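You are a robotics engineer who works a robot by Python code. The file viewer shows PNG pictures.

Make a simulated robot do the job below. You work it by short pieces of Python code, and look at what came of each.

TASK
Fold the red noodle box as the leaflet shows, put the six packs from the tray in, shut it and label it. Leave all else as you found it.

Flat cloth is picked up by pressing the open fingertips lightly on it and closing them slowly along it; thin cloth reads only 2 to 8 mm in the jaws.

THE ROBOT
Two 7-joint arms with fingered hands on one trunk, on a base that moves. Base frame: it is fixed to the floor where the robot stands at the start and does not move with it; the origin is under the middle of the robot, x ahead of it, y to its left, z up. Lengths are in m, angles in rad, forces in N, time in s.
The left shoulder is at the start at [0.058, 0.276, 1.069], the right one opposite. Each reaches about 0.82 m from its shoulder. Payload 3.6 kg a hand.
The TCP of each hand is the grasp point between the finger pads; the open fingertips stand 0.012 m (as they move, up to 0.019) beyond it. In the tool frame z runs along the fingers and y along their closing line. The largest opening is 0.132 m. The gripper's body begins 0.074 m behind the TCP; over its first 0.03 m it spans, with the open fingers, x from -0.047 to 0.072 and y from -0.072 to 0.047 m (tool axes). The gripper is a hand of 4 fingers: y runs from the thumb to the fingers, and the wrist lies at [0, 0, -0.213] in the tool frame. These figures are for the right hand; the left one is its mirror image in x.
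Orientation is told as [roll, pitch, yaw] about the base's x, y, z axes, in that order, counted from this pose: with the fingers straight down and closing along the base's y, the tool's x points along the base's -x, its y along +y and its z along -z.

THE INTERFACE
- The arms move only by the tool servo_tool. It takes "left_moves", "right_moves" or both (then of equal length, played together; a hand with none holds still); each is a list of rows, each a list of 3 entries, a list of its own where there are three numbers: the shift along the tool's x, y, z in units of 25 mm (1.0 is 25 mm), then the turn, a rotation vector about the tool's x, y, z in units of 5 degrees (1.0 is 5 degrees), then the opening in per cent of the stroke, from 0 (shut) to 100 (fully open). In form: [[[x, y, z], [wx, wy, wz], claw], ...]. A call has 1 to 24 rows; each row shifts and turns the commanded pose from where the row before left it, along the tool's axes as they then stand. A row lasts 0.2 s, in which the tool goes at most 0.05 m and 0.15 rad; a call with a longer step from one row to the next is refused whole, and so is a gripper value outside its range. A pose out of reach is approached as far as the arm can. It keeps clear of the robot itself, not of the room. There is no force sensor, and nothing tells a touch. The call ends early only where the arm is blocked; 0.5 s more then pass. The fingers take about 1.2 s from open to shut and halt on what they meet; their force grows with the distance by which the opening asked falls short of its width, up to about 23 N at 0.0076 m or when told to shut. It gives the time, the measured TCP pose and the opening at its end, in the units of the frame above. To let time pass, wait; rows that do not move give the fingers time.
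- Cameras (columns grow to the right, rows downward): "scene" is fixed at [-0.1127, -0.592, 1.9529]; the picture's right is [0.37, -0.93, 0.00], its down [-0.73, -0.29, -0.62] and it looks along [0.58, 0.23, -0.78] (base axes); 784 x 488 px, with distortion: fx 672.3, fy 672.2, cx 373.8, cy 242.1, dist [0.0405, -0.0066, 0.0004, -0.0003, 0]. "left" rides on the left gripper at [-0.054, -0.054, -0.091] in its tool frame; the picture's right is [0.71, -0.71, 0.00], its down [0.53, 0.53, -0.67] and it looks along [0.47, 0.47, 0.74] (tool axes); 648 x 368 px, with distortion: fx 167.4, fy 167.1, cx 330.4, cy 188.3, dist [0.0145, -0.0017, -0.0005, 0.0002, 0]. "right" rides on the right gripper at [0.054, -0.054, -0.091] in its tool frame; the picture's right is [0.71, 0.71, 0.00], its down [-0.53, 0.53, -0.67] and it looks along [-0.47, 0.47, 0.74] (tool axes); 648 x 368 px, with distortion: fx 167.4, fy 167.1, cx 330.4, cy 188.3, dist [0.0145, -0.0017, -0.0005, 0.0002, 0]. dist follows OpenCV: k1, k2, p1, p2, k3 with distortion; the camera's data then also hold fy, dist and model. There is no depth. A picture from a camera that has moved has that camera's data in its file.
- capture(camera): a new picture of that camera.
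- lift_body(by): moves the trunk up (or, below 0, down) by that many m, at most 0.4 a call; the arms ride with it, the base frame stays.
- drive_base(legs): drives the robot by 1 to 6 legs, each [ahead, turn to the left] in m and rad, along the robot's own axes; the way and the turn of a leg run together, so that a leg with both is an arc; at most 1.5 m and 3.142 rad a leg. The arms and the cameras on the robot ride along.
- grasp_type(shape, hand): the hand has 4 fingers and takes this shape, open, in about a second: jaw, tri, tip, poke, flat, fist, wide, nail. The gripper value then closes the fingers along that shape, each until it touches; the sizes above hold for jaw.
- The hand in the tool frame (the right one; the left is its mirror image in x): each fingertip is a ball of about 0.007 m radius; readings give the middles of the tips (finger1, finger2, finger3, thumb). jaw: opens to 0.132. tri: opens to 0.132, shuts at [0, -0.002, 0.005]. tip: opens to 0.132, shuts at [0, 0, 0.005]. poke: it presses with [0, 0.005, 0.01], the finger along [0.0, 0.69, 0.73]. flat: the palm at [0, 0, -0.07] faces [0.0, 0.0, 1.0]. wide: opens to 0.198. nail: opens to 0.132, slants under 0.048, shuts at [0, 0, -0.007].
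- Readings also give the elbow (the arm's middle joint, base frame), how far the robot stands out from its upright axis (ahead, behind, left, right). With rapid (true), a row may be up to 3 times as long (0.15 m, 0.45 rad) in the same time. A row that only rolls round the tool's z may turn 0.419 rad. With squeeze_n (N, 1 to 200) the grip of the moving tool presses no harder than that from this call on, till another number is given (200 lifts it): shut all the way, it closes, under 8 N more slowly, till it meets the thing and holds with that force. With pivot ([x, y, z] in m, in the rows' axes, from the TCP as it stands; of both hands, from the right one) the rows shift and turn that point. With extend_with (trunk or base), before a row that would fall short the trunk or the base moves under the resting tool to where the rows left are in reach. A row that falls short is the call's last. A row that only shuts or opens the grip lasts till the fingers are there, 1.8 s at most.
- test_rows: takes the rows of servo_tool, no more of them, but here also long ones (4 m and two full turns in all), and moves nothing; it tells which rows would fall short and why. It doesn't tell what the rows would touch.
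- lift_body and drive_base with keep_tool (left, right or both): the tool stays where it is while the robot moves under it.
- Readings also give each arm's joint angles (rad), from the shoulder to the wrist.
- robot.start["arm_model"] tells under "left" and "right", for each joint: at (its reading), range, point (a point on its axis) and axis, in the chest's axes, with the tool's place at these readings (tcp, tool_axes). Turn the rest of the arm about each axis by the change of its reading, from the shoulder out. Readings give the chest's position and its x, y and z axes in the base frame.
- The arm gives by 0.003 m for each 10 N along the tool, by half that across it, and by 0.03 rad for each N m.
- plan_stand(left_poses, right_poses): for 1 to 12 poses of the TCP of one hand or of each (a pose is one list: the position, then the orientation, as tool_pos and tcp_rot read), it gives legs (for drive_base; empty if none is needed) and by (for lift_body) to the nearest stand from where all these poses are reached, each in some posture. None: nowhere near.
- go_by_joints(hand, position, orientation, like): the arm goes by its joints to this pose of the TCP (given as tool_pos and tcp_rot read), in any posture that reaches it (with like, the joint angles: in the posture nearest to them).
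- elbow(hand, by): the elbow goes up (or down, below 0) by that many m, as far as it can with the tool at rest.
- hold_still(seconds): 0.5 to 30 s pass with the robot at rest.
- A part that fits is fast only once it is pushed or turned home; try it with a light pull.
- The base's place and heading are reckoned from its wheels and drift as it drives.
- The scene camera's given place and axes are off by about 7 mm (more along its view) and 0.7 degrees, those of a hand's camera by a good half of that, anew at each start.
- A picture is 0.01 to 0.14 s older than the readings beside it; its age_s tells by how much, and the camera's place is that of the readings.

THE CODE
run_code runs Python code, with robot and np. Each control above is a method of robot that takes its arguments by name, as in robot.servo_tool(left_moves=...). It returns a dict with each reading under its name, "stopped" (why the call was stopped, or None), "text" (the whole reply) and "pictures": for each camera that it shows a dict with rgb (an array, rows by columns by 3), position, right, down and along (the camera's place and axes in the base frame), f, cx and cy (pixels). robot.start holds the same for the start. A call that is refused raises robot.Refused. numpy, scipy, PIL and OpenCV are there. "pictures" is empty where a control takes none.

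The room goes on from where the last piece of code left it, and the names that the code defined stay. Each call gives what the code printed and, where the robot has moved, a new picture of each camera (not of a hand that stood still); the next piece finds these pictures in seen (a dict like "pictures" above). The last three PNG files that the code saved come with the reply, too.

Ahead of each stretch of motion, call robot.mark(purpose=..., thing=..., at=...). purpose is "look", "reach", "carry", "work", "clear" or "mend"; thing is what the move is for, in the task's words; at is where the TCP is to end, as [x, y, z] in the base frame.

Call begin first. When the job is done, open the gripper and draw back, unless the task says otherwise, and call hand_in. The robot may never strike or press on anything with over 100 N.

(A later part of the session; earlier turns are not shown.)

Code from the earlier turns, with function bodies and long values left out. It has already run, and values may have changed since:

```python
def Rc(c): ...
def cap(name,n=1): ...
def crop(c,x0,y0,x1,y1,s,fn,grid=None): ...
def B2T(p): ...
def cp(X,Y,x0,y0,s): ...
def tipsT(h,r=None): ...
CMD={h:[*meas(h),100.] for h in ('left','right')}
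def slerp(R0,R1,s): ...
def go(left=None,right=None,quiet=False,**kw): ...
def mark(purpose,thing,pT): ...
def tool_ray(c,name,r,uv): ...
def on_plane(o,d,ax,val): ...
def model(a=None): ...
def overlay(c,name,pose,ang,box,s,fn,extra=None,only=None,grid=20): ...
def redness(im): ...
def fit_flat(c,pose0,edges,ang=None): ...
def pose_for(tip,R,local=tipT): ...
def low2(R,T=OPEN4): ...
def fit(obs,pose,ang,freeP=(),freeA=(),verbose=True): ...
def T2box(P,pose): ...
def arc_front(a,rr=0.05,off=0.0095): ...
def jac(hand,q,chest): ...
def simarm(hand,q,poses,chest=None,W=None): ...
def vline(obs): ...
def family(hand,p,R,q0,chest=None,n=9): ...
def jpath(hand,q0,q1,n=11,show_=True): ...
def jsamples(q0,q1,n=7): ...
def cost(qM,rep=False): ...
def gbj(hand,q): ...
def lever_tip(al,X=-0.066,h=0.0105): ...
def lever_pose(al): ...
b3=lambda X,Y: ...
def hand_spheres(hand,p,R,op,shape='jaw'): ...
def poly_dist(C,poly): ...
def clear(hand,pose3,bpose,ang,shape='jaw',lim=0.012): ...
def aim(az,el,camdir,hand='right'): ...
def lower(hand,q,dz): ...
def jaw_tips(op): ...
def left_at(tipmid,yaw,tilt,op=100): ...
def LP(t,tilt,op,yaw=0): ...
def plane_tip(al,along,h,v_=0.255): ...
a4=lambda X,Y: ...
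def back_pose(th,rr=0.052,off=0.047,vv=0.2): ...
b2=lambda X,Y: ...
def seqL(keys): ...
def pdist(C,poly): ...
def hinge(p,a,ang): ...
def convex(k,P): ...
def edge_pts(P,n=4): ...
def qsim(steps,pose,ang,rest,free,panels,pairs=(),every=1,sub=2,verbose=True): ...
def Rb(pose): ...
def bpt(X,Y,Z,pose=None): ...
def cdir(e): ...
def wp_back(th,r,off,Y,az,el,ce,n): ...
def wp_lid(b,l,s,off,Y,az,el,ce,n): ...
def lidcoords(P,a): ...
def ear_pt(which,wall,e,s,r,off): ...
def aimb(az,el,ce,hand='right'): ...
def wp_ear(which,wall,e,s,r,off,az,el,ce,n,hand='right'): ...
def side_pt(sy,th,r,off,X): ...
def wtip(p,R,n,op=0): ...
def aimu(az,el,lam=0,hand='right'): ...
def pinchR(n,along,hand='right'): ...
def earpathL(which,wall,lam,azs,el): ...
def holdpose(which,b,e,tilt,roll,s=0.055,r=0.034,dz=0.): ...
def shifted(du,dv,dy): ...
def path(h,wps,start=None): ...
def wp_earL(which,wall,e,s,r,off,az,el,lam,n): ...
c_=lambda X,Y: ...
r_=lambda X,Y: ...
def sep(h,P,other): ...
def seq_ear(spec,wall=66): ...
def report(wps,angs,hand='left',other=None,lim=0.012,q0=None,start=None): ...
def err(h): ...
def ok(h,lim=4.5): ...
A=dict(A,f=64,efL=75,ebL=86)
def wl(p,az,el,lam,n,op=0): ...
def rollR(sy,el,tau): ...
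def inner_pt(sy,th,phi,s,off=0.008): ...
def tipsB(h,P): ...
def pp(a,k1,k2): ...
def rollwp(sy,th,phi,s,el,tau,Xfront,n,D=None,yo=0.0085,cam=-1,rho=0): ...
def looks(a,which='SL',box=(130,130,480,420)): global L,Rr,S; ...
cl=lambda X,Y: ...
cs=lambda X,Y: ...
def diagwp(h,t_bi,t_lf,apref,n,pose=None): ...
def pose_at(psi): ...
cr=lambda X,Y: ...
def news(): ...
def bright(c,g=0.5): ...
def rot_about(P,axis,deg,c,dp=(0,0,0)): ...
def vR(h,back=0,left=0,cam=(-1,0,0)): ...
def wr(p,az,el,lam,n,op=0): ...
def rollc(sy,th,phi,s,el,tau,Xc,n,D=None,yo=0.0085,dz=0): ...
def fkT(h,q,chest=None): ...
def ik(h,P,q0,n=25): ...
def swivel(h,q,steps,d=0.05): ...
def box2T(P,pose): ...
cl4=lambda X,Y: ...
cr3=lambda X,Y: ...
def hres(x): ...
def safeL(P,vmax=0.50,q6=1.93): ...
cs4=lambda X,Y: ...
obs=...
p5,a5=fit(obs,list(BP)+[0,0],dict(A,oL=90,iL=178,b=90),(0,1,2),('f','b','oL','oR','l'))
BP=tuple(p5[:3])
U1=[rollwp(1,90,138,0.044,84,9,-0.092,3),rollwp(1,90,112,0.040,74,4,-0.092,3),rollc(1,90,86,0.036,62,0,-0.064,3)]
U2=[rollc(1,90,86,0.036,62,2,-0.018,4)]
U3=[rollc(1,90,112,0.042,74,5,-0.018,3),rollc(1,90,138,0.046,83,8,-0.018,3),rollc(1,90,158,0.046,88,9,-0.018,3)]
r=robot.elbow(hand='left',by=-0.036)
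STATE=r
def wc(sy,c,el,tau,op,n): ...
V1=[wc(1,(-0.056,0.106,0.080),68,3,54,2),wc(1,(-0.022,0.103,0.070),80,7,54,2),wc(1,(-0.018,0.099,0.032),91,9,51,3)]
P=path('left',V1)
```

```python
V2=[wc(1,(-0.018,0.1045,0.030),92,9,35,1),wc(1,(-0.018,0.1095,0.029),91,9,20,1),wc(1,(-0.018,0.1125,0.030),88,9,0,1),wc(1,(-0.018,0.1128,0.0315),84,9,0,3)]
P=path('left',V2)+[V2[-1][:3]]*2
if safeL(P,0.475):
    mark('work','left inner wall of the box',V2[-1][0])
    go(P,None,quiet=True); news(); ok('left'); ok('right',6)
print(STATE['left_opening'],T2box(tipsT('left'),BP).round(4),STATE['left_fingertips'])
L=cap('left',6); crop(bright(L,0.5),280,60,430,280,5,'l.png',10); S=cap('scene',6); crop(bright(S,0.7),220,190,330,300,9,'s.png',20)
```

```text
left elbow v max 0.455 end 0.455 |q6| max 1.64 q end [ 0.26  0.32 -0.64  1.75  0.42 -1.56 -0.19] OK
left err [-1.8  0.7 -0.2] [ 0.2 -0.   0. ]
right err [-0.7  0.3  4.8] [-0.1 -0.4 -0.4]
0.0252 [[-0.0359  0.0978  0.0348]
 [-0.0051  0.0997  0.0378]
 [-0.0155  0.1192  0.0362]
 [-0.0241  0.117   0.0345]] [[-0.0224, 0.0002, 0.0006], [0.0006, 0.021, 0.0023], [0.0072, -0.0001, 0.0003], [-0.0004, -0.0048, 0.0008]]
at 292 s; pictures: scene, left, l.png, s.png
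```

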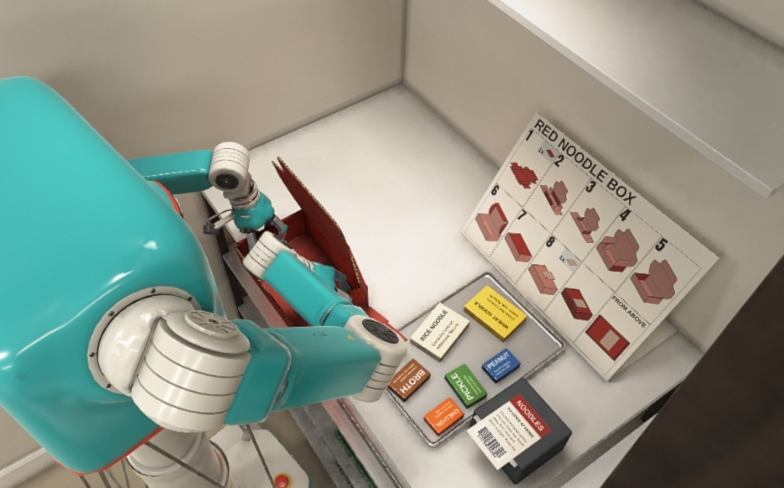

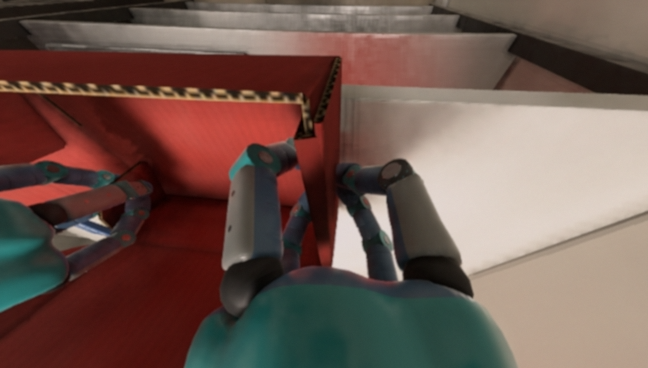

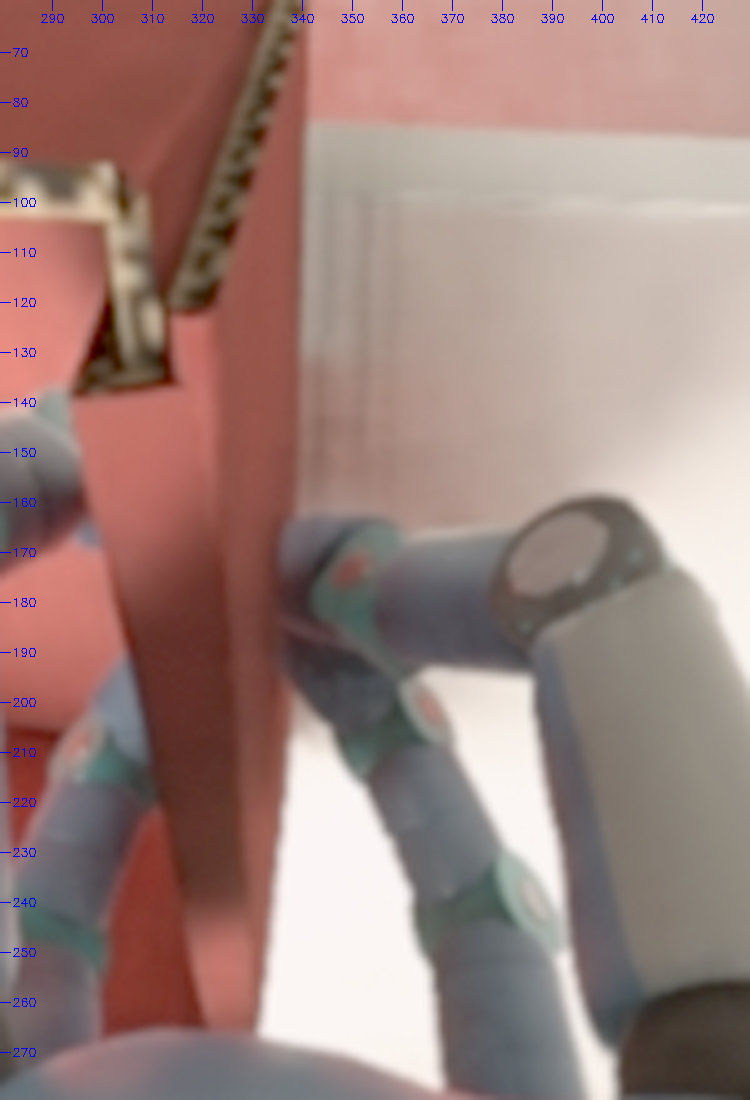

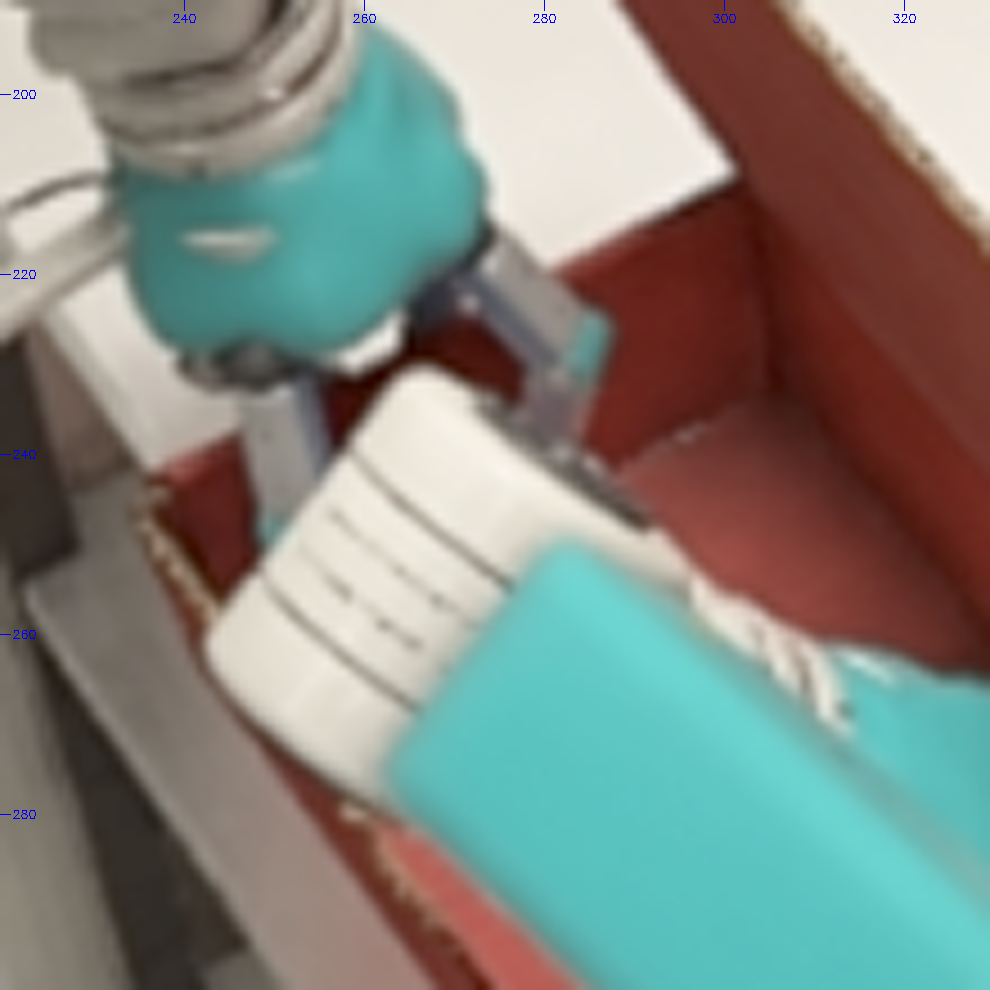

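```python
tt=tipsT('left'); c=tt.mean(0); Xb=Rb(BP)[:,0]
P=path('left',[rot_about(CMD['left'],Xb,10,c,(0,0,-0.006))+(0,4)])
if safeL(P,0.475):
    go(P,None,quiet=True); news(); ok('left',8); ok('right',6)
print(STATE['left_opening'],T2box(tipsT('left'),BP).round(4))
L=cap('left',6); crop(bright(L,0.5),280,60,430,280,5,'l.png',10); S=cap('scene',6); crop(bright(S,0.7),220,190,330,300,9,'s.png',20)
```

```text
left elbow v max 0.452 end 0.442 |q6| max 1.65 q end [ 0.31  0.28 -0.74  1.71  0.27 -1.65 -0.12] OK
left err [-0.6  1.2  2.2] [-0.5 -0.1  0.4]
right err [-0.7  0.3  4.4] [-0.2 -0.4 -0.3]
0.023 [[-0.0347  0.0984  0.0295]
 [-0.0048  0.1005  0.0331]
 [-0.0141  0.1192  0.0328]
 [-0.0238  0.1191  0.0309]]
at 293 s; pictures: scene, left, l.png, s.png
```

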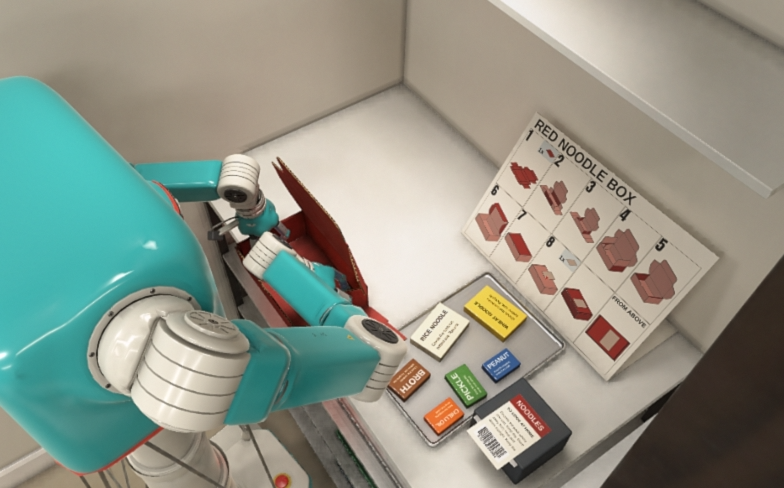

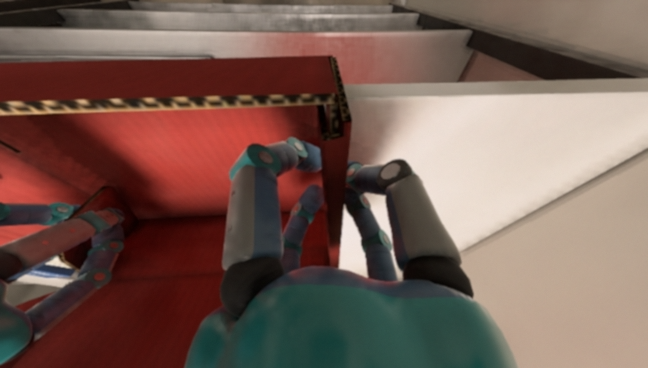

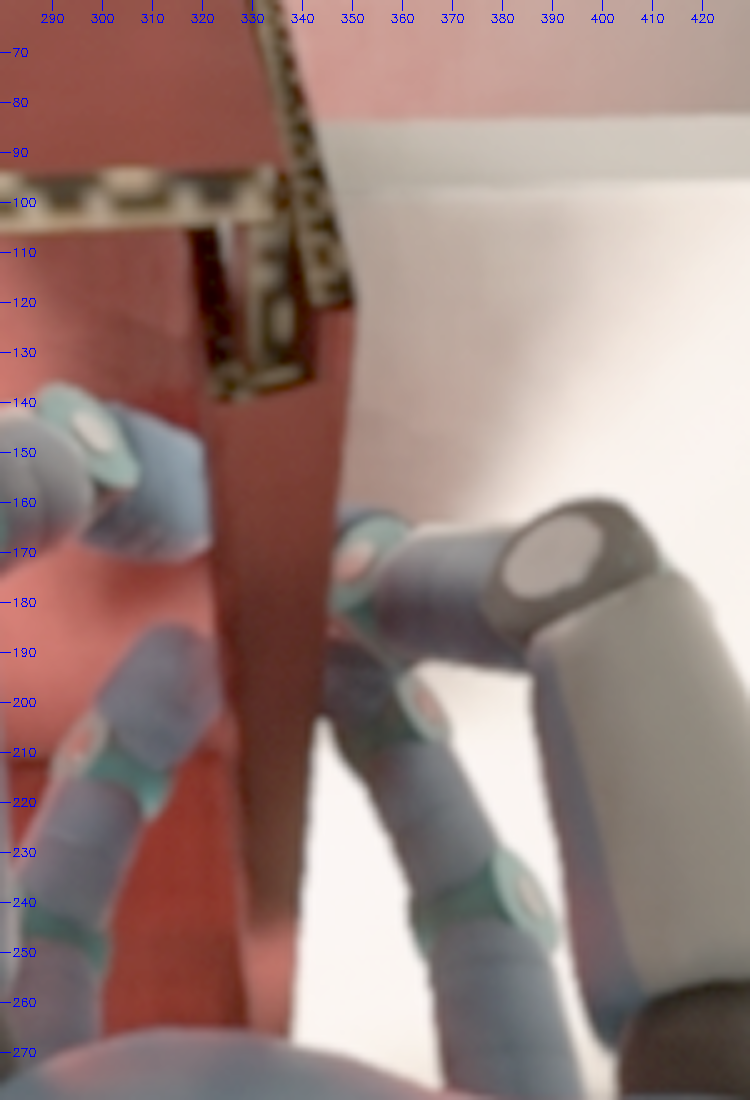

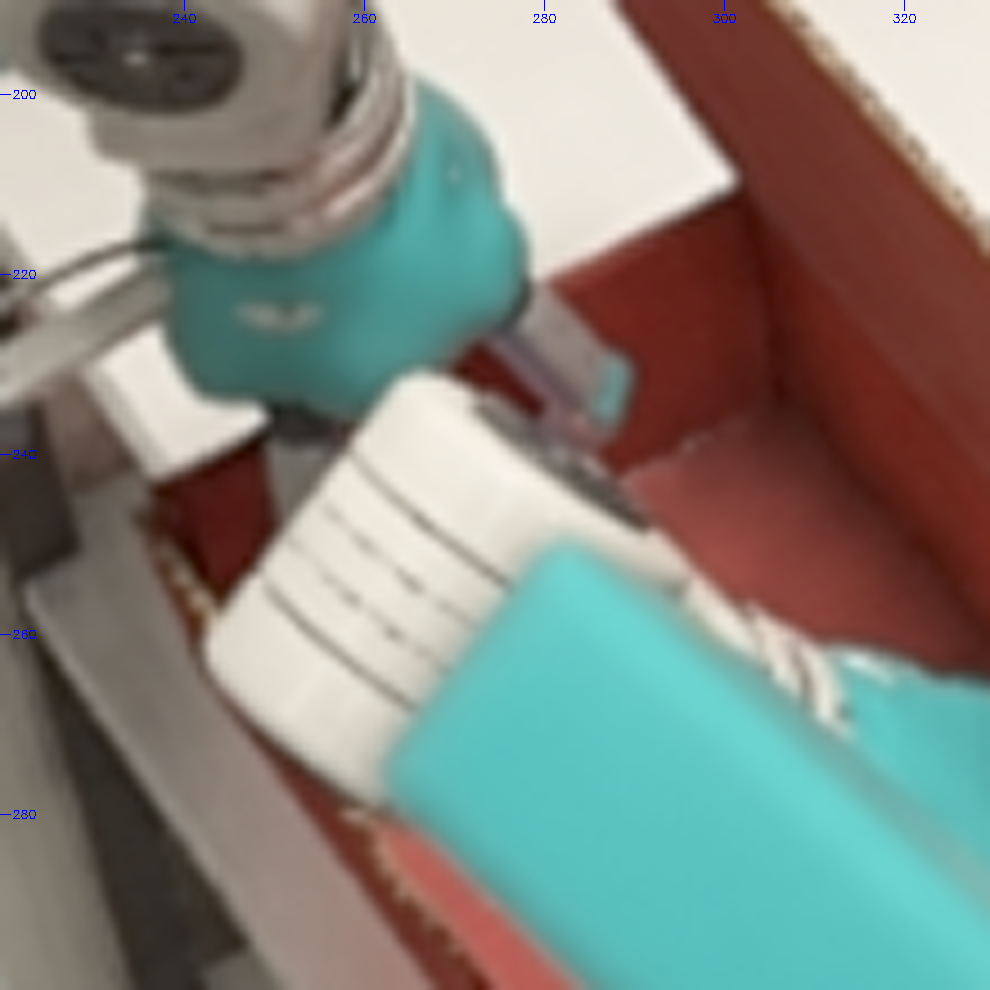

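```python
L45=L; S45=S
tt=tipsT('left'); c=tt.mean(0)
P=path('left',[rot_about(CMD['left'],Xb,4,c,(0,0,-0.005))+(0,3)])
if safeL(P,0.475):
    go(P,None,quiet=True); news(); ok('left',9); ok('right',6)
print(STATE['left_opening'],T2box(tipsT('left'),BP).round(4),sep('left',CMD['left'],CMD['right']))
L=cap('left',6); crop(bright(L,0.5),280,60,430,280,5,'l.png',10); S=cap('scene',8); crop(bright(S,0.6),270,215,320,265,18,'s.png',10)
```

```text
left elbow v max 0.440 end 0.435 |q6| max 1.67 q end [ 0.33  0.26 -0.78  1.67  0.21 -1.67 -0.09] OK
left err [-0.4  0.3  5.9] [-1.  -0.2  0.3]
right err [-1.  -0.1  4.4] [-0.3 -0.5 -0.3]
0.023 [[-0.0345  0.0979  0.0274]
 [-0.0046  0.0997  0.0311]
 [-0.0135  0.1193  0.0327]
 [-0.0236  0.1184  0.03  ]] 0.04
at 295 s; pictures: scene, l.png, s.png
```

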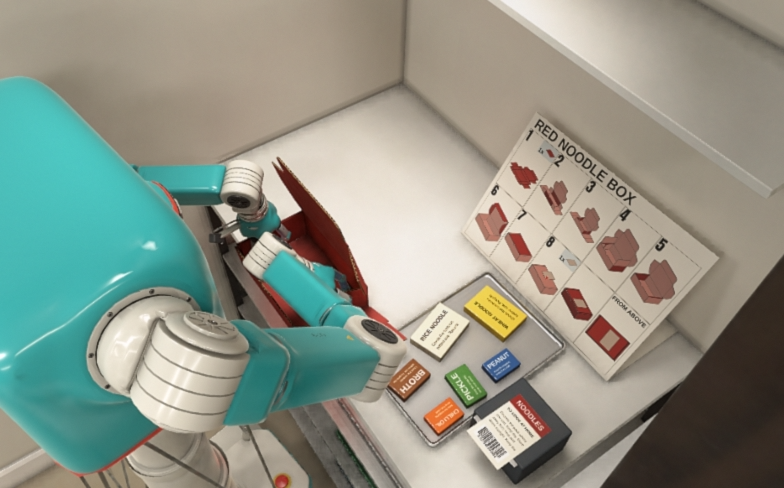

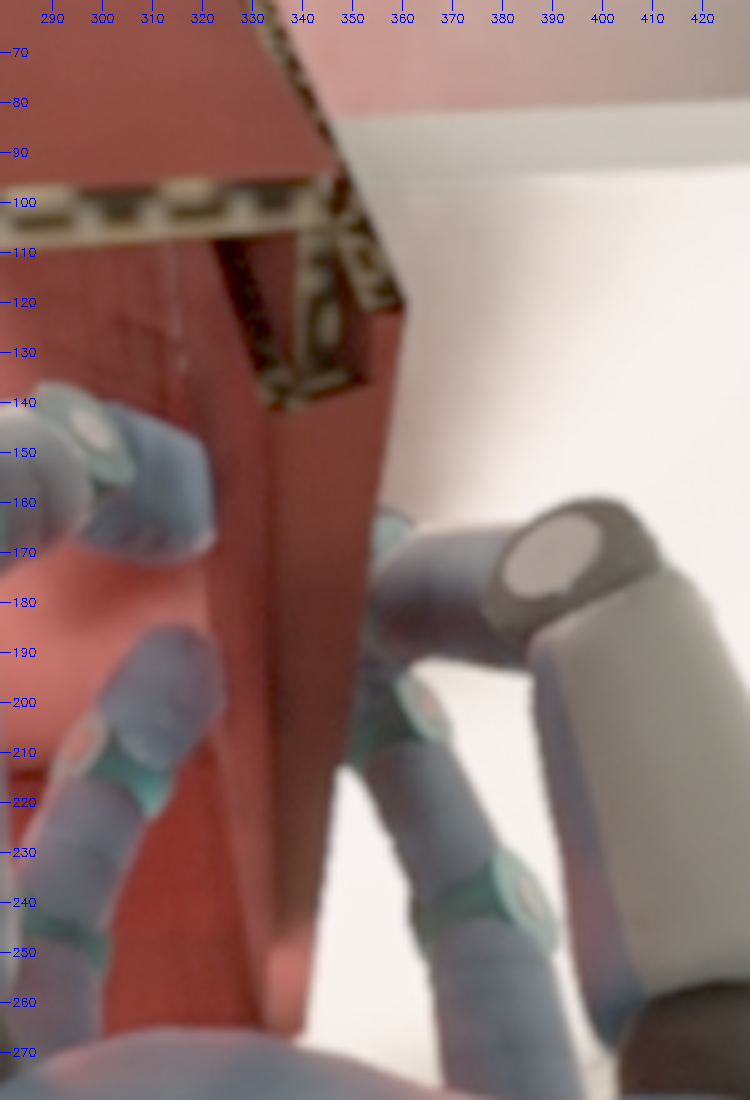

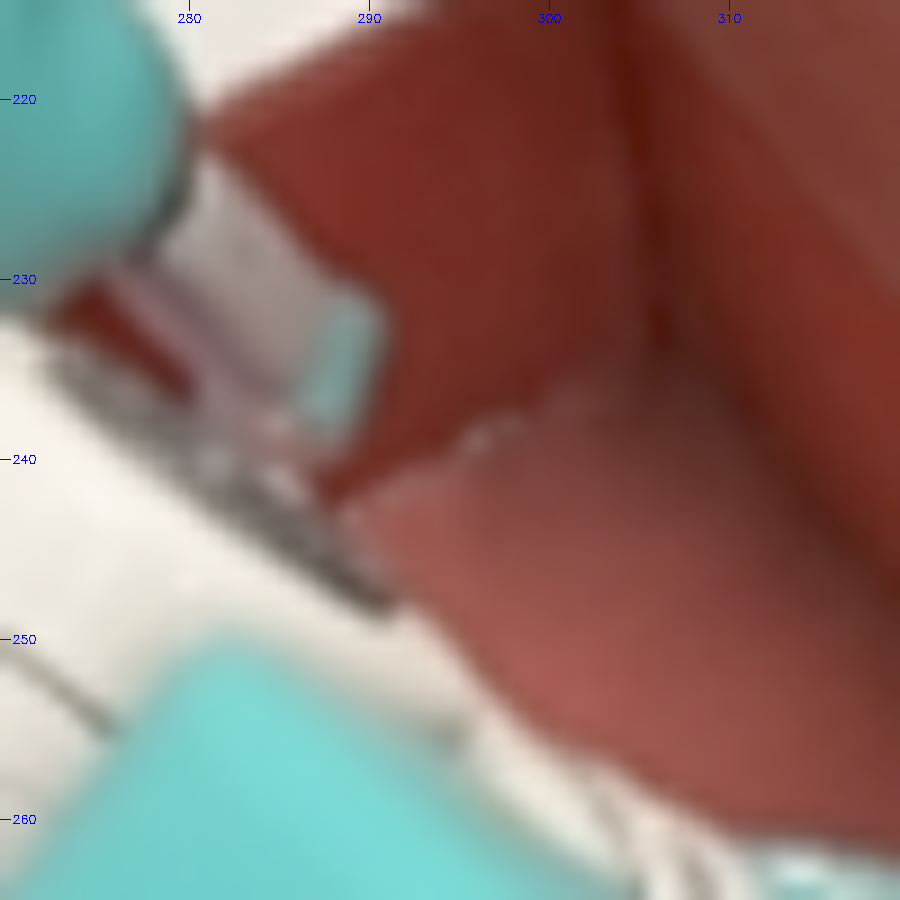

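```python
cl5=lambda X,Y:cp(X,Y,280,60,5)
S=cap('scene',4); Rr=cap('right',4)
tt=T2box(tipsT('left'),BP); print(tt.mean(0))
BP=(0.5605,0.1625,0.3); A.update(f=85,iL=180,oL=90)
overlay(S,'scene',BP,A,(130,130,480,420),3,'s.png'); overlay(L,'left',BP,A,(100,0,540,368),3,'l.png'); overlay(Rr,'right',BP,A,(100,0,540,368),3,'r.png')
pc=CMD['left'][0]+[0,0,0.007]
WL=[(pc,CMD['left'][1],0,1),(None,None,30,2),wtip((-0.022,0.113,0.092),vR('left',-14,0),3,30),wtip((-0.008,0.066,0.085),vR('left',-16,5),2,0),wtip((0.026,0.056,0.022),vR('left',-14,5),3,0),wtip((0.028,0.056,-0.0005),vR('left',-12,5),2,0)]
WL2=[wtip((0.028,0.056,-0.0005),vR('left',6,4),4,0)]
P=path('left',WL+WL2); safeL(P,0.475)
for p in P: print(T2box(p[0],BP).round(3),clear('left',p,BP,A,lim=0.008),sep('left',p,CMD['right']))
```

```text
[-0.01908124  0.10882297  0.0303138 ]
left elbow v max 0.454 end 0.374 |q6| max 1.75 q end [ 0.57  0.06 -0.64  1.13  0.51 -1.58 -0.24] OK
[-0.017  0.117  0.034] {'efL': 'f2 -8', 'ebL': 'f2 3', 'oL': 'f1 -6', 'iL': 'f1 -8'} 0.042
[-0.017  0.117  0.034] {'efL': 'f1 -2', 'ebL': 'f2 2', 'oL': 'f1 1', 'iL': 'f1 -5'} 0.042
[-0.017  0.117  0.034] {'efL': 'f1 5', 'ebL': 'f2 6', 'oL': 'f1 8', 'iL': 'f1 1'} 0.042
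[-0.019  0.116  0.055] {'efL': 'f1 6', 'iL': 'f1 3'} 0.054
[-0.021  0.114  0.076] {'iL': 'f1 5'} 0.069
[-0.023  0.113  0.097] {} 0.07
[-0.016  0.09   0.093] {} 0.053
[-0.009  0.066  0.09 ] {} 0.037
[0.002 0.063 0.069] {} 0.044
[0.013 0.06  0.048] {} 0.038
[0.025 0.056 0.027] {'t': 'wrist 1'} 0.034
[0.026 0.056 0.016] {'base': 'f4 1', 'l': 'wrist 7', 't': 'wrist -1', 'table': 'f4 4'} 0.035
[0.027 0.056 0.004] {'base': 'f3 -8', 'f': 'cam 1', 'l': 'wrist 0', 't': 'wrist -3', 'iL': 'body 6', 'table': 'f4 -8'} 0.036
[0.027 0.056 0.004] {'base': 'f3 -8', 'l': 'wrist -16', 't': 'wrist -20', 'dL': 'wrist -2', 'iL': 'body 8', 'table': 'f4 -7'} 0.044
[0.028 0.056 0.004] {'base': 'f2 -8', 'l': 'wrist -32', 't': 'wrist -37', 'dL': 'wrist -12', 'table': 'f4 -7'} 0.052
[0.028 0.056 0.004] {'base': 'f1 -8', 'l': 'wrist -46', 't': 'wrist -53', 'dL': 'wrist -17', 'table': 'f3 -7'} 0.054
[0.029 0.056 0.004] {'base': 'f4 -8', 'b': 'body 6', 'l': 'wrist -41', 't': 'wrist -42', 'dL': 'wrist -16', 'table': 'f3 -7'} 0.057
at 295 s; pictures: s.png, l.png, r.png
```

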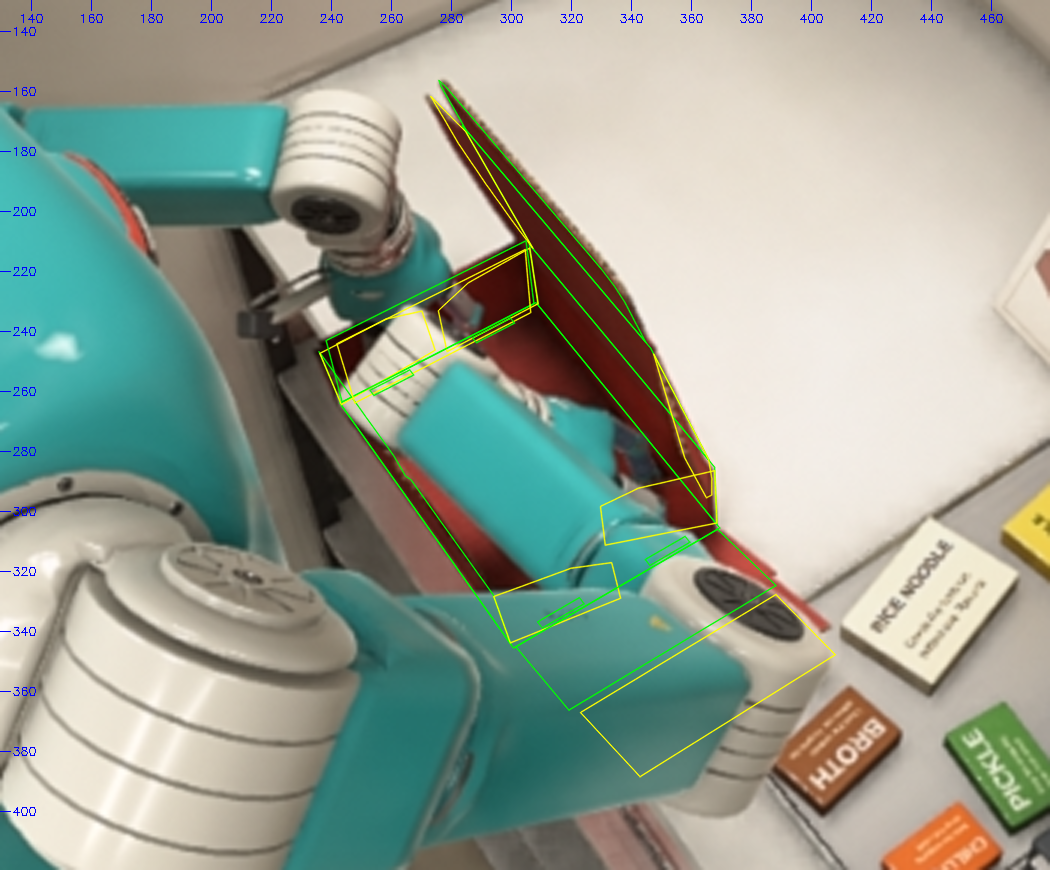

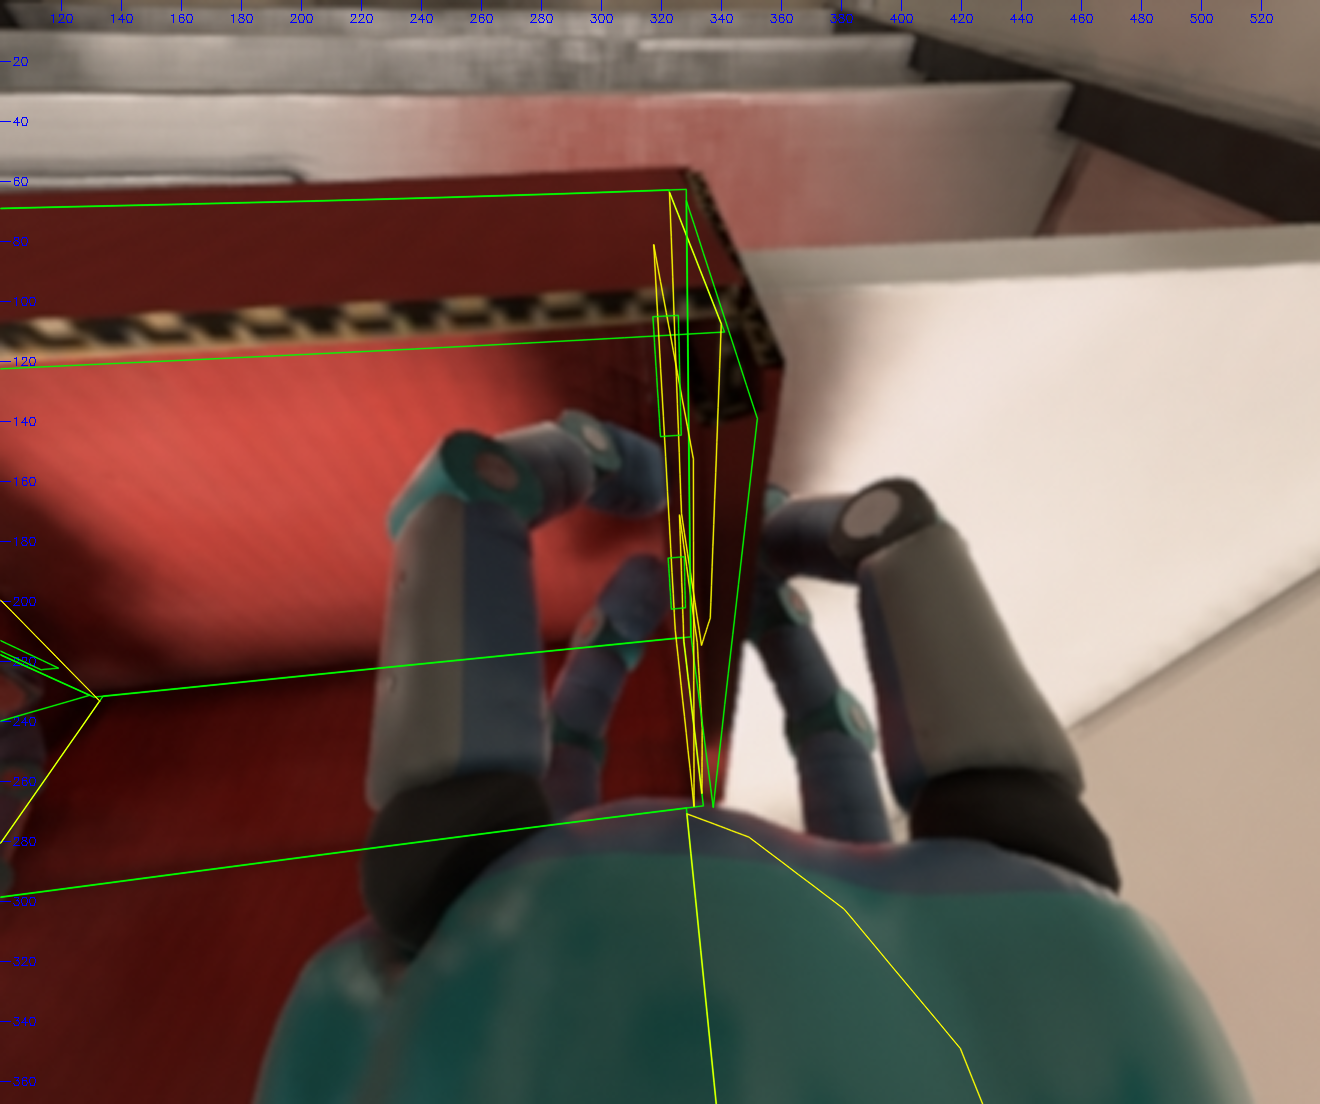

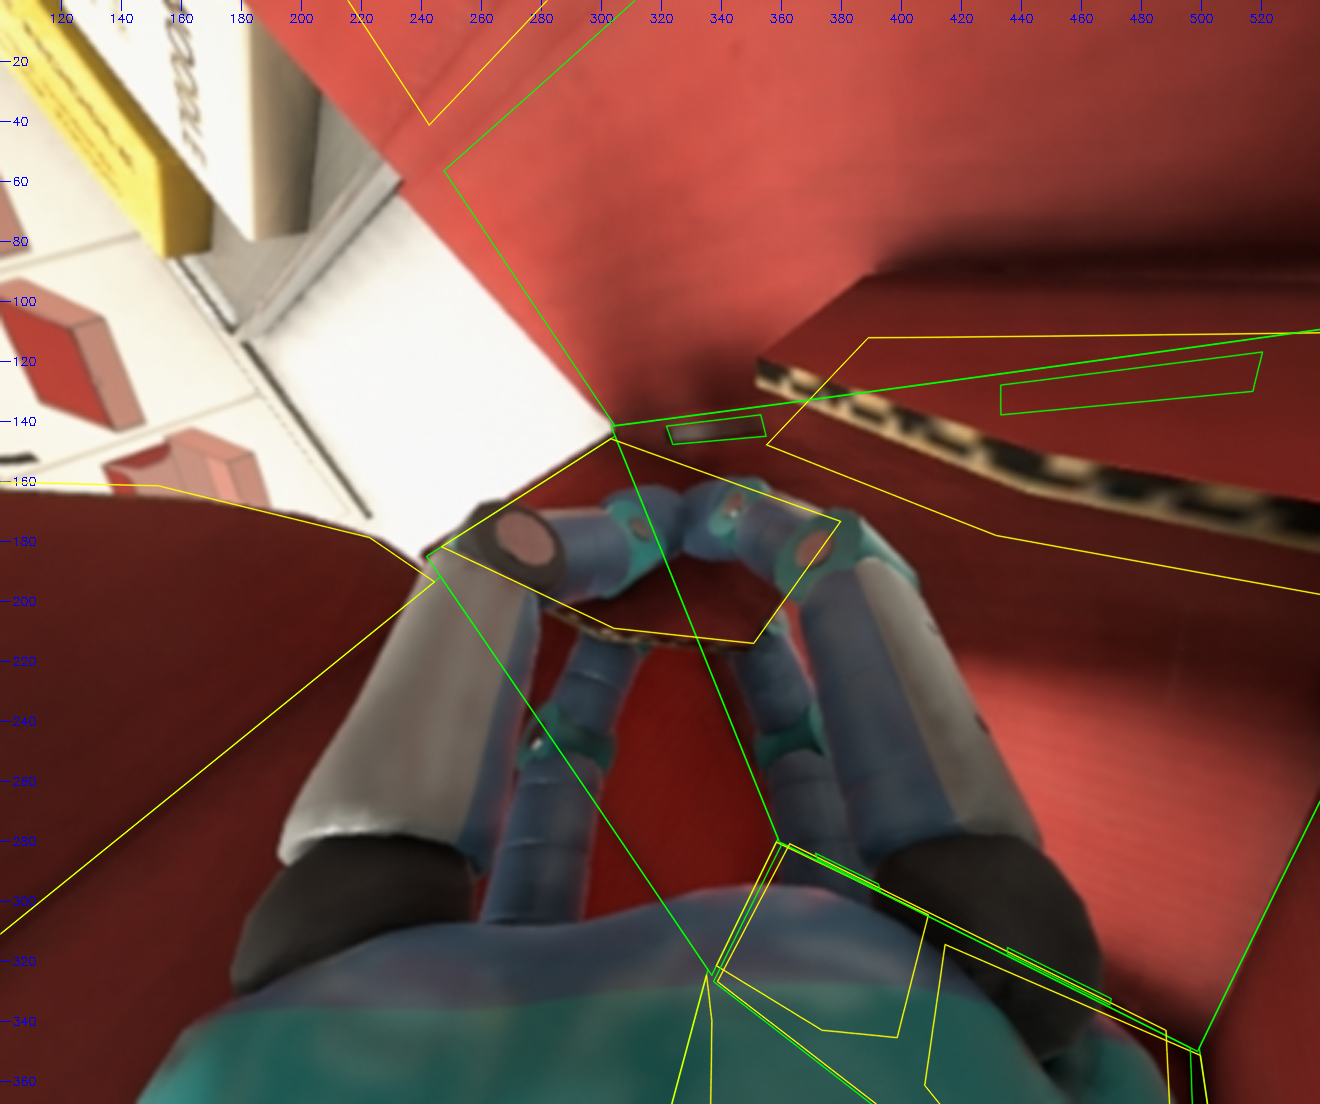

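```python
BP=(0.558,0.1625,1.3); A['oR']=24
WL=[(pc,CMD['left'][1],0,1),(None,None,34,3),wtip((-0.018,0.1135,0.092),vR('left',-14,0),3,34),wtip((-0.006,0.066,0.088),vR('left',-16,5),2,0),wtip((0.027,0.054,0.026),vR('left',-11,5),3,0),wtip((0.030,0.054,-0.0015),vR('left',-7,5),2,0)]
P=path('left',WL[:4]); P[1]=(P[1][0],P[1][1],34); P[2]=(P[2][0],P[2][1],34)
if safeL(path('left',WL),0.475):
    mark('clear','left inner wall of the box',WL[3][0])
    go(P,None,quiet=True); news(); ok('left'); ok('right',6)
L=cap('left',6); crop(bright(L,0.55),200,20,520,300,3,'l.png',20); S=cap('scene',6); crop(bright(S,0.7),220,190,330,300,9,'s.png',20)
```

```text
left elbow v max 0.452 end 0.393 |q6| max 1.76 q end [ 0.42  0.12 -0.69  1.38  0.36 -1.46 -0.14] OK
left err [1.9 1.1 2.7] [-0.  -0.1  0. ]
right err [-0.7  0.1  4.4] [-0.2 -0.4 -0.3]
at 299 s; pictures: scene, left, l.png, s.png
```

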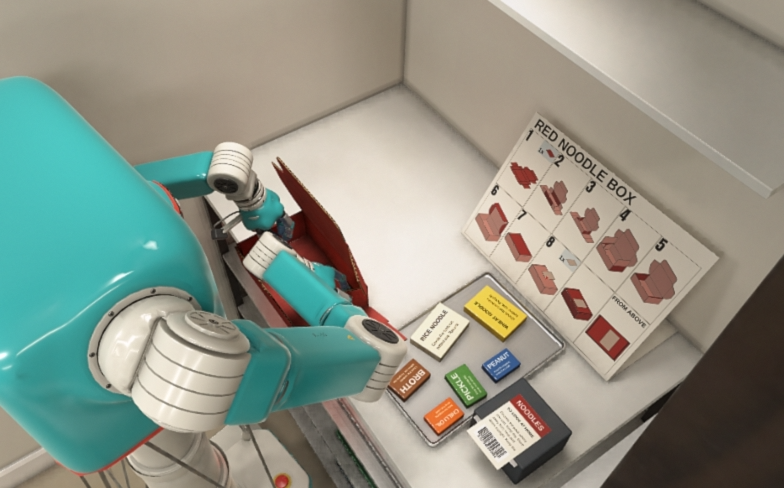

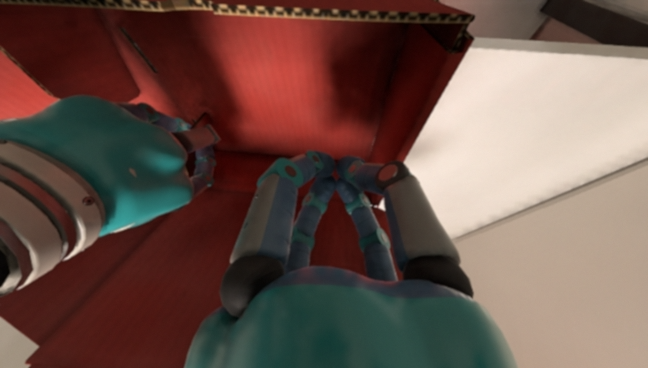

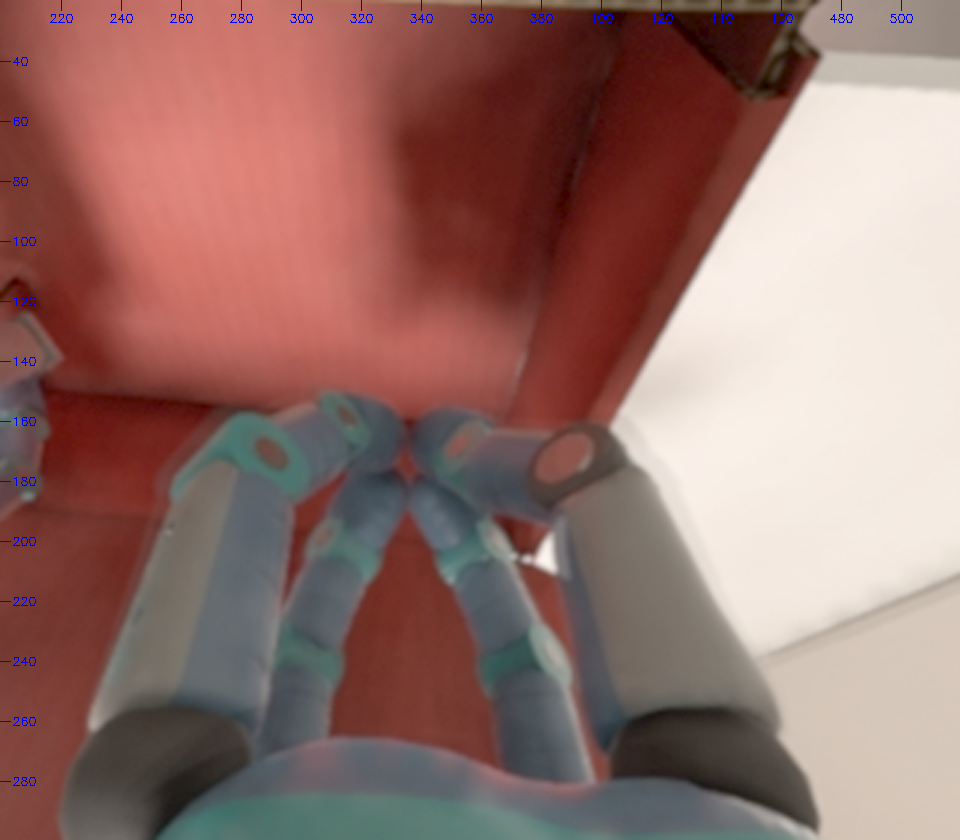

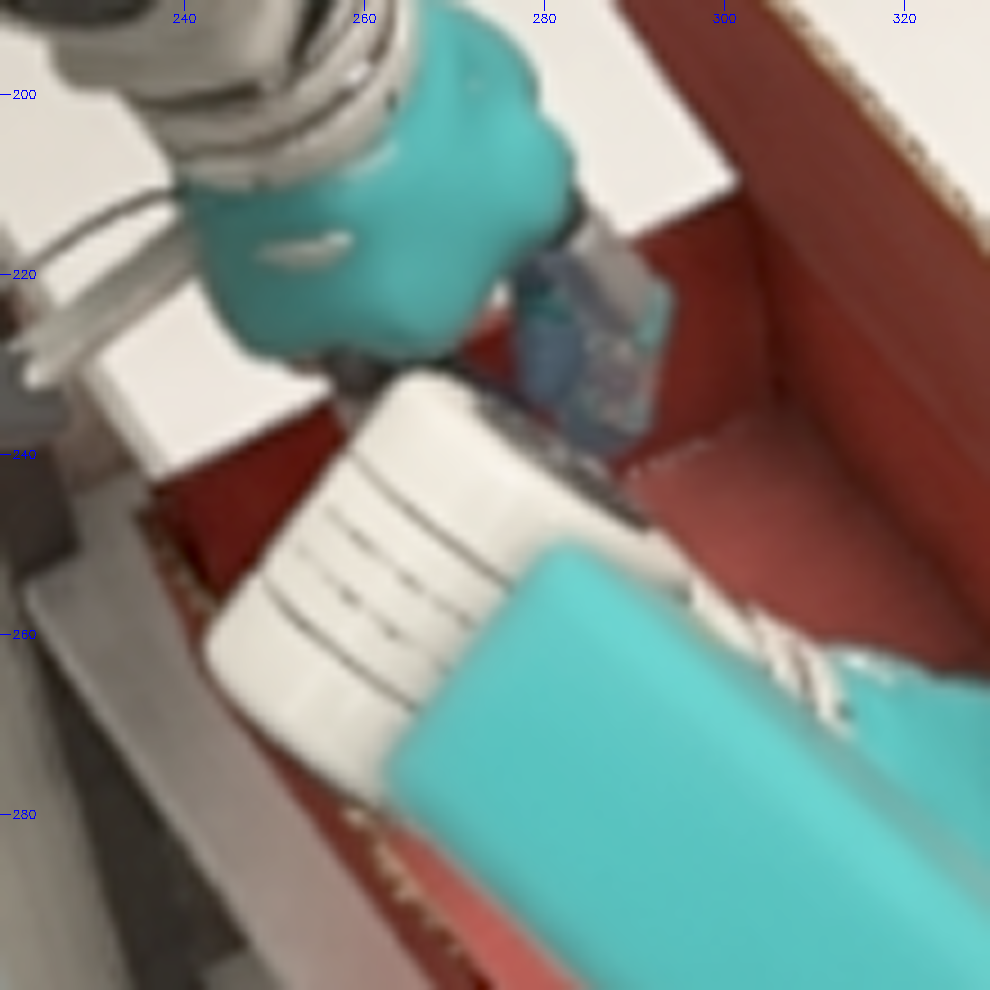

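```python
mark('reach','floor of the box',WL[-1][0])
go(path('left',WL[4:]),None,quiet=True); ok('left',9); ok('right',6)
pR,RR,_=CMD['right']; pR=pR+[0,0,0.004]
Rup=holdpose('ebR',84,102,31,0)[1]
WR=[(pR,RR,0,1),(None,None,22,2),(pR-RR[:,2]*0.030+Rb(BP)@[0,-0.002,0.010],slerp(RR,Rup,0.5),22,2),(bpt(-0.020,-0.098,0.128),Rup,0,2)]
PR=path('right',WR); PR[1]=(PR[1][0],PR[1][1],22)
for p in PR: print(T2box(p[0],BP).round(3),clear('right',p,BP,dict(A,ebR=105),lim=0.008),sep('right',p,CMD['left']))
print([(q.round(2),e.round(2)) for q,e in simarm('right',STATE['right_joint angles'],PR)][-1])
```

```text
left err [ 1.2  0.9 11.4] [-0.2 -0.6 -0.2]
right err [-0.9 -0.3  4.3] [-0.3 -0.5 -0.4]
[ 0.032 -0.095  0.034] {'ebR': 'f4 -8'} 0.043
[ 0.032 -0.095  0.034] {'efR': 'f1 6', 'ebR': 'f1 -0'} 0.043
[ 0.032 -0.095  0.034] {'efR': 'f1 6', 'ebR': 'f1 -0'} 0.043
[ 0.025 -0.093  0.052] {'efR': 'f1 5', 'ebR': 'f1 1'} 0.048
[ 0.017 -0.092  0.069] {'ebR': 'f1 6'} 0.055
[-0.002 -0.095  0.099] {} 0.062
[-0.02  -0.098  0.128] {} 0.07
(array([ 0.82,  0.33, -1.34,  1.96,  0.46, -1.87, -0.42]), array([ 0.51, -0.2 ,  1.15]))
at 300 s; pictures: scene, left
```

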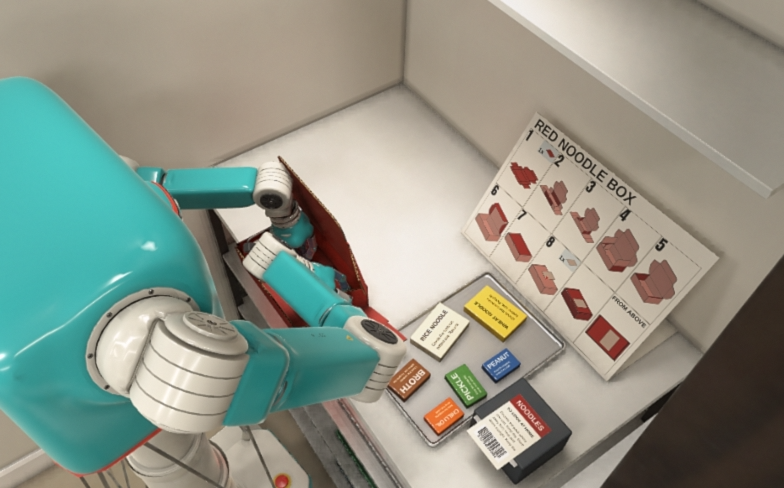

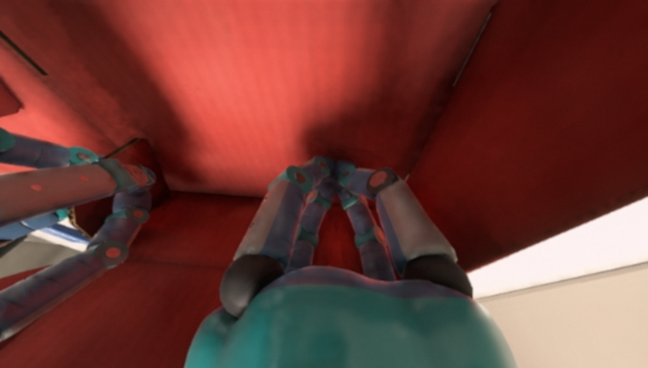

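```python
L=cap('left',10); L46=L; crop(bright(L,0.5),380,0,540,200,5,'l.png',20); crop(bright(L,0.5),0,0,200,200,4,'l2.png',20)
overlay(bright(L,0.6),'left',BP,A,(330,0,560,220),4,'l3.png')
```

```text
at 300 s; pictures: l.png, l2.png, l3.png
```

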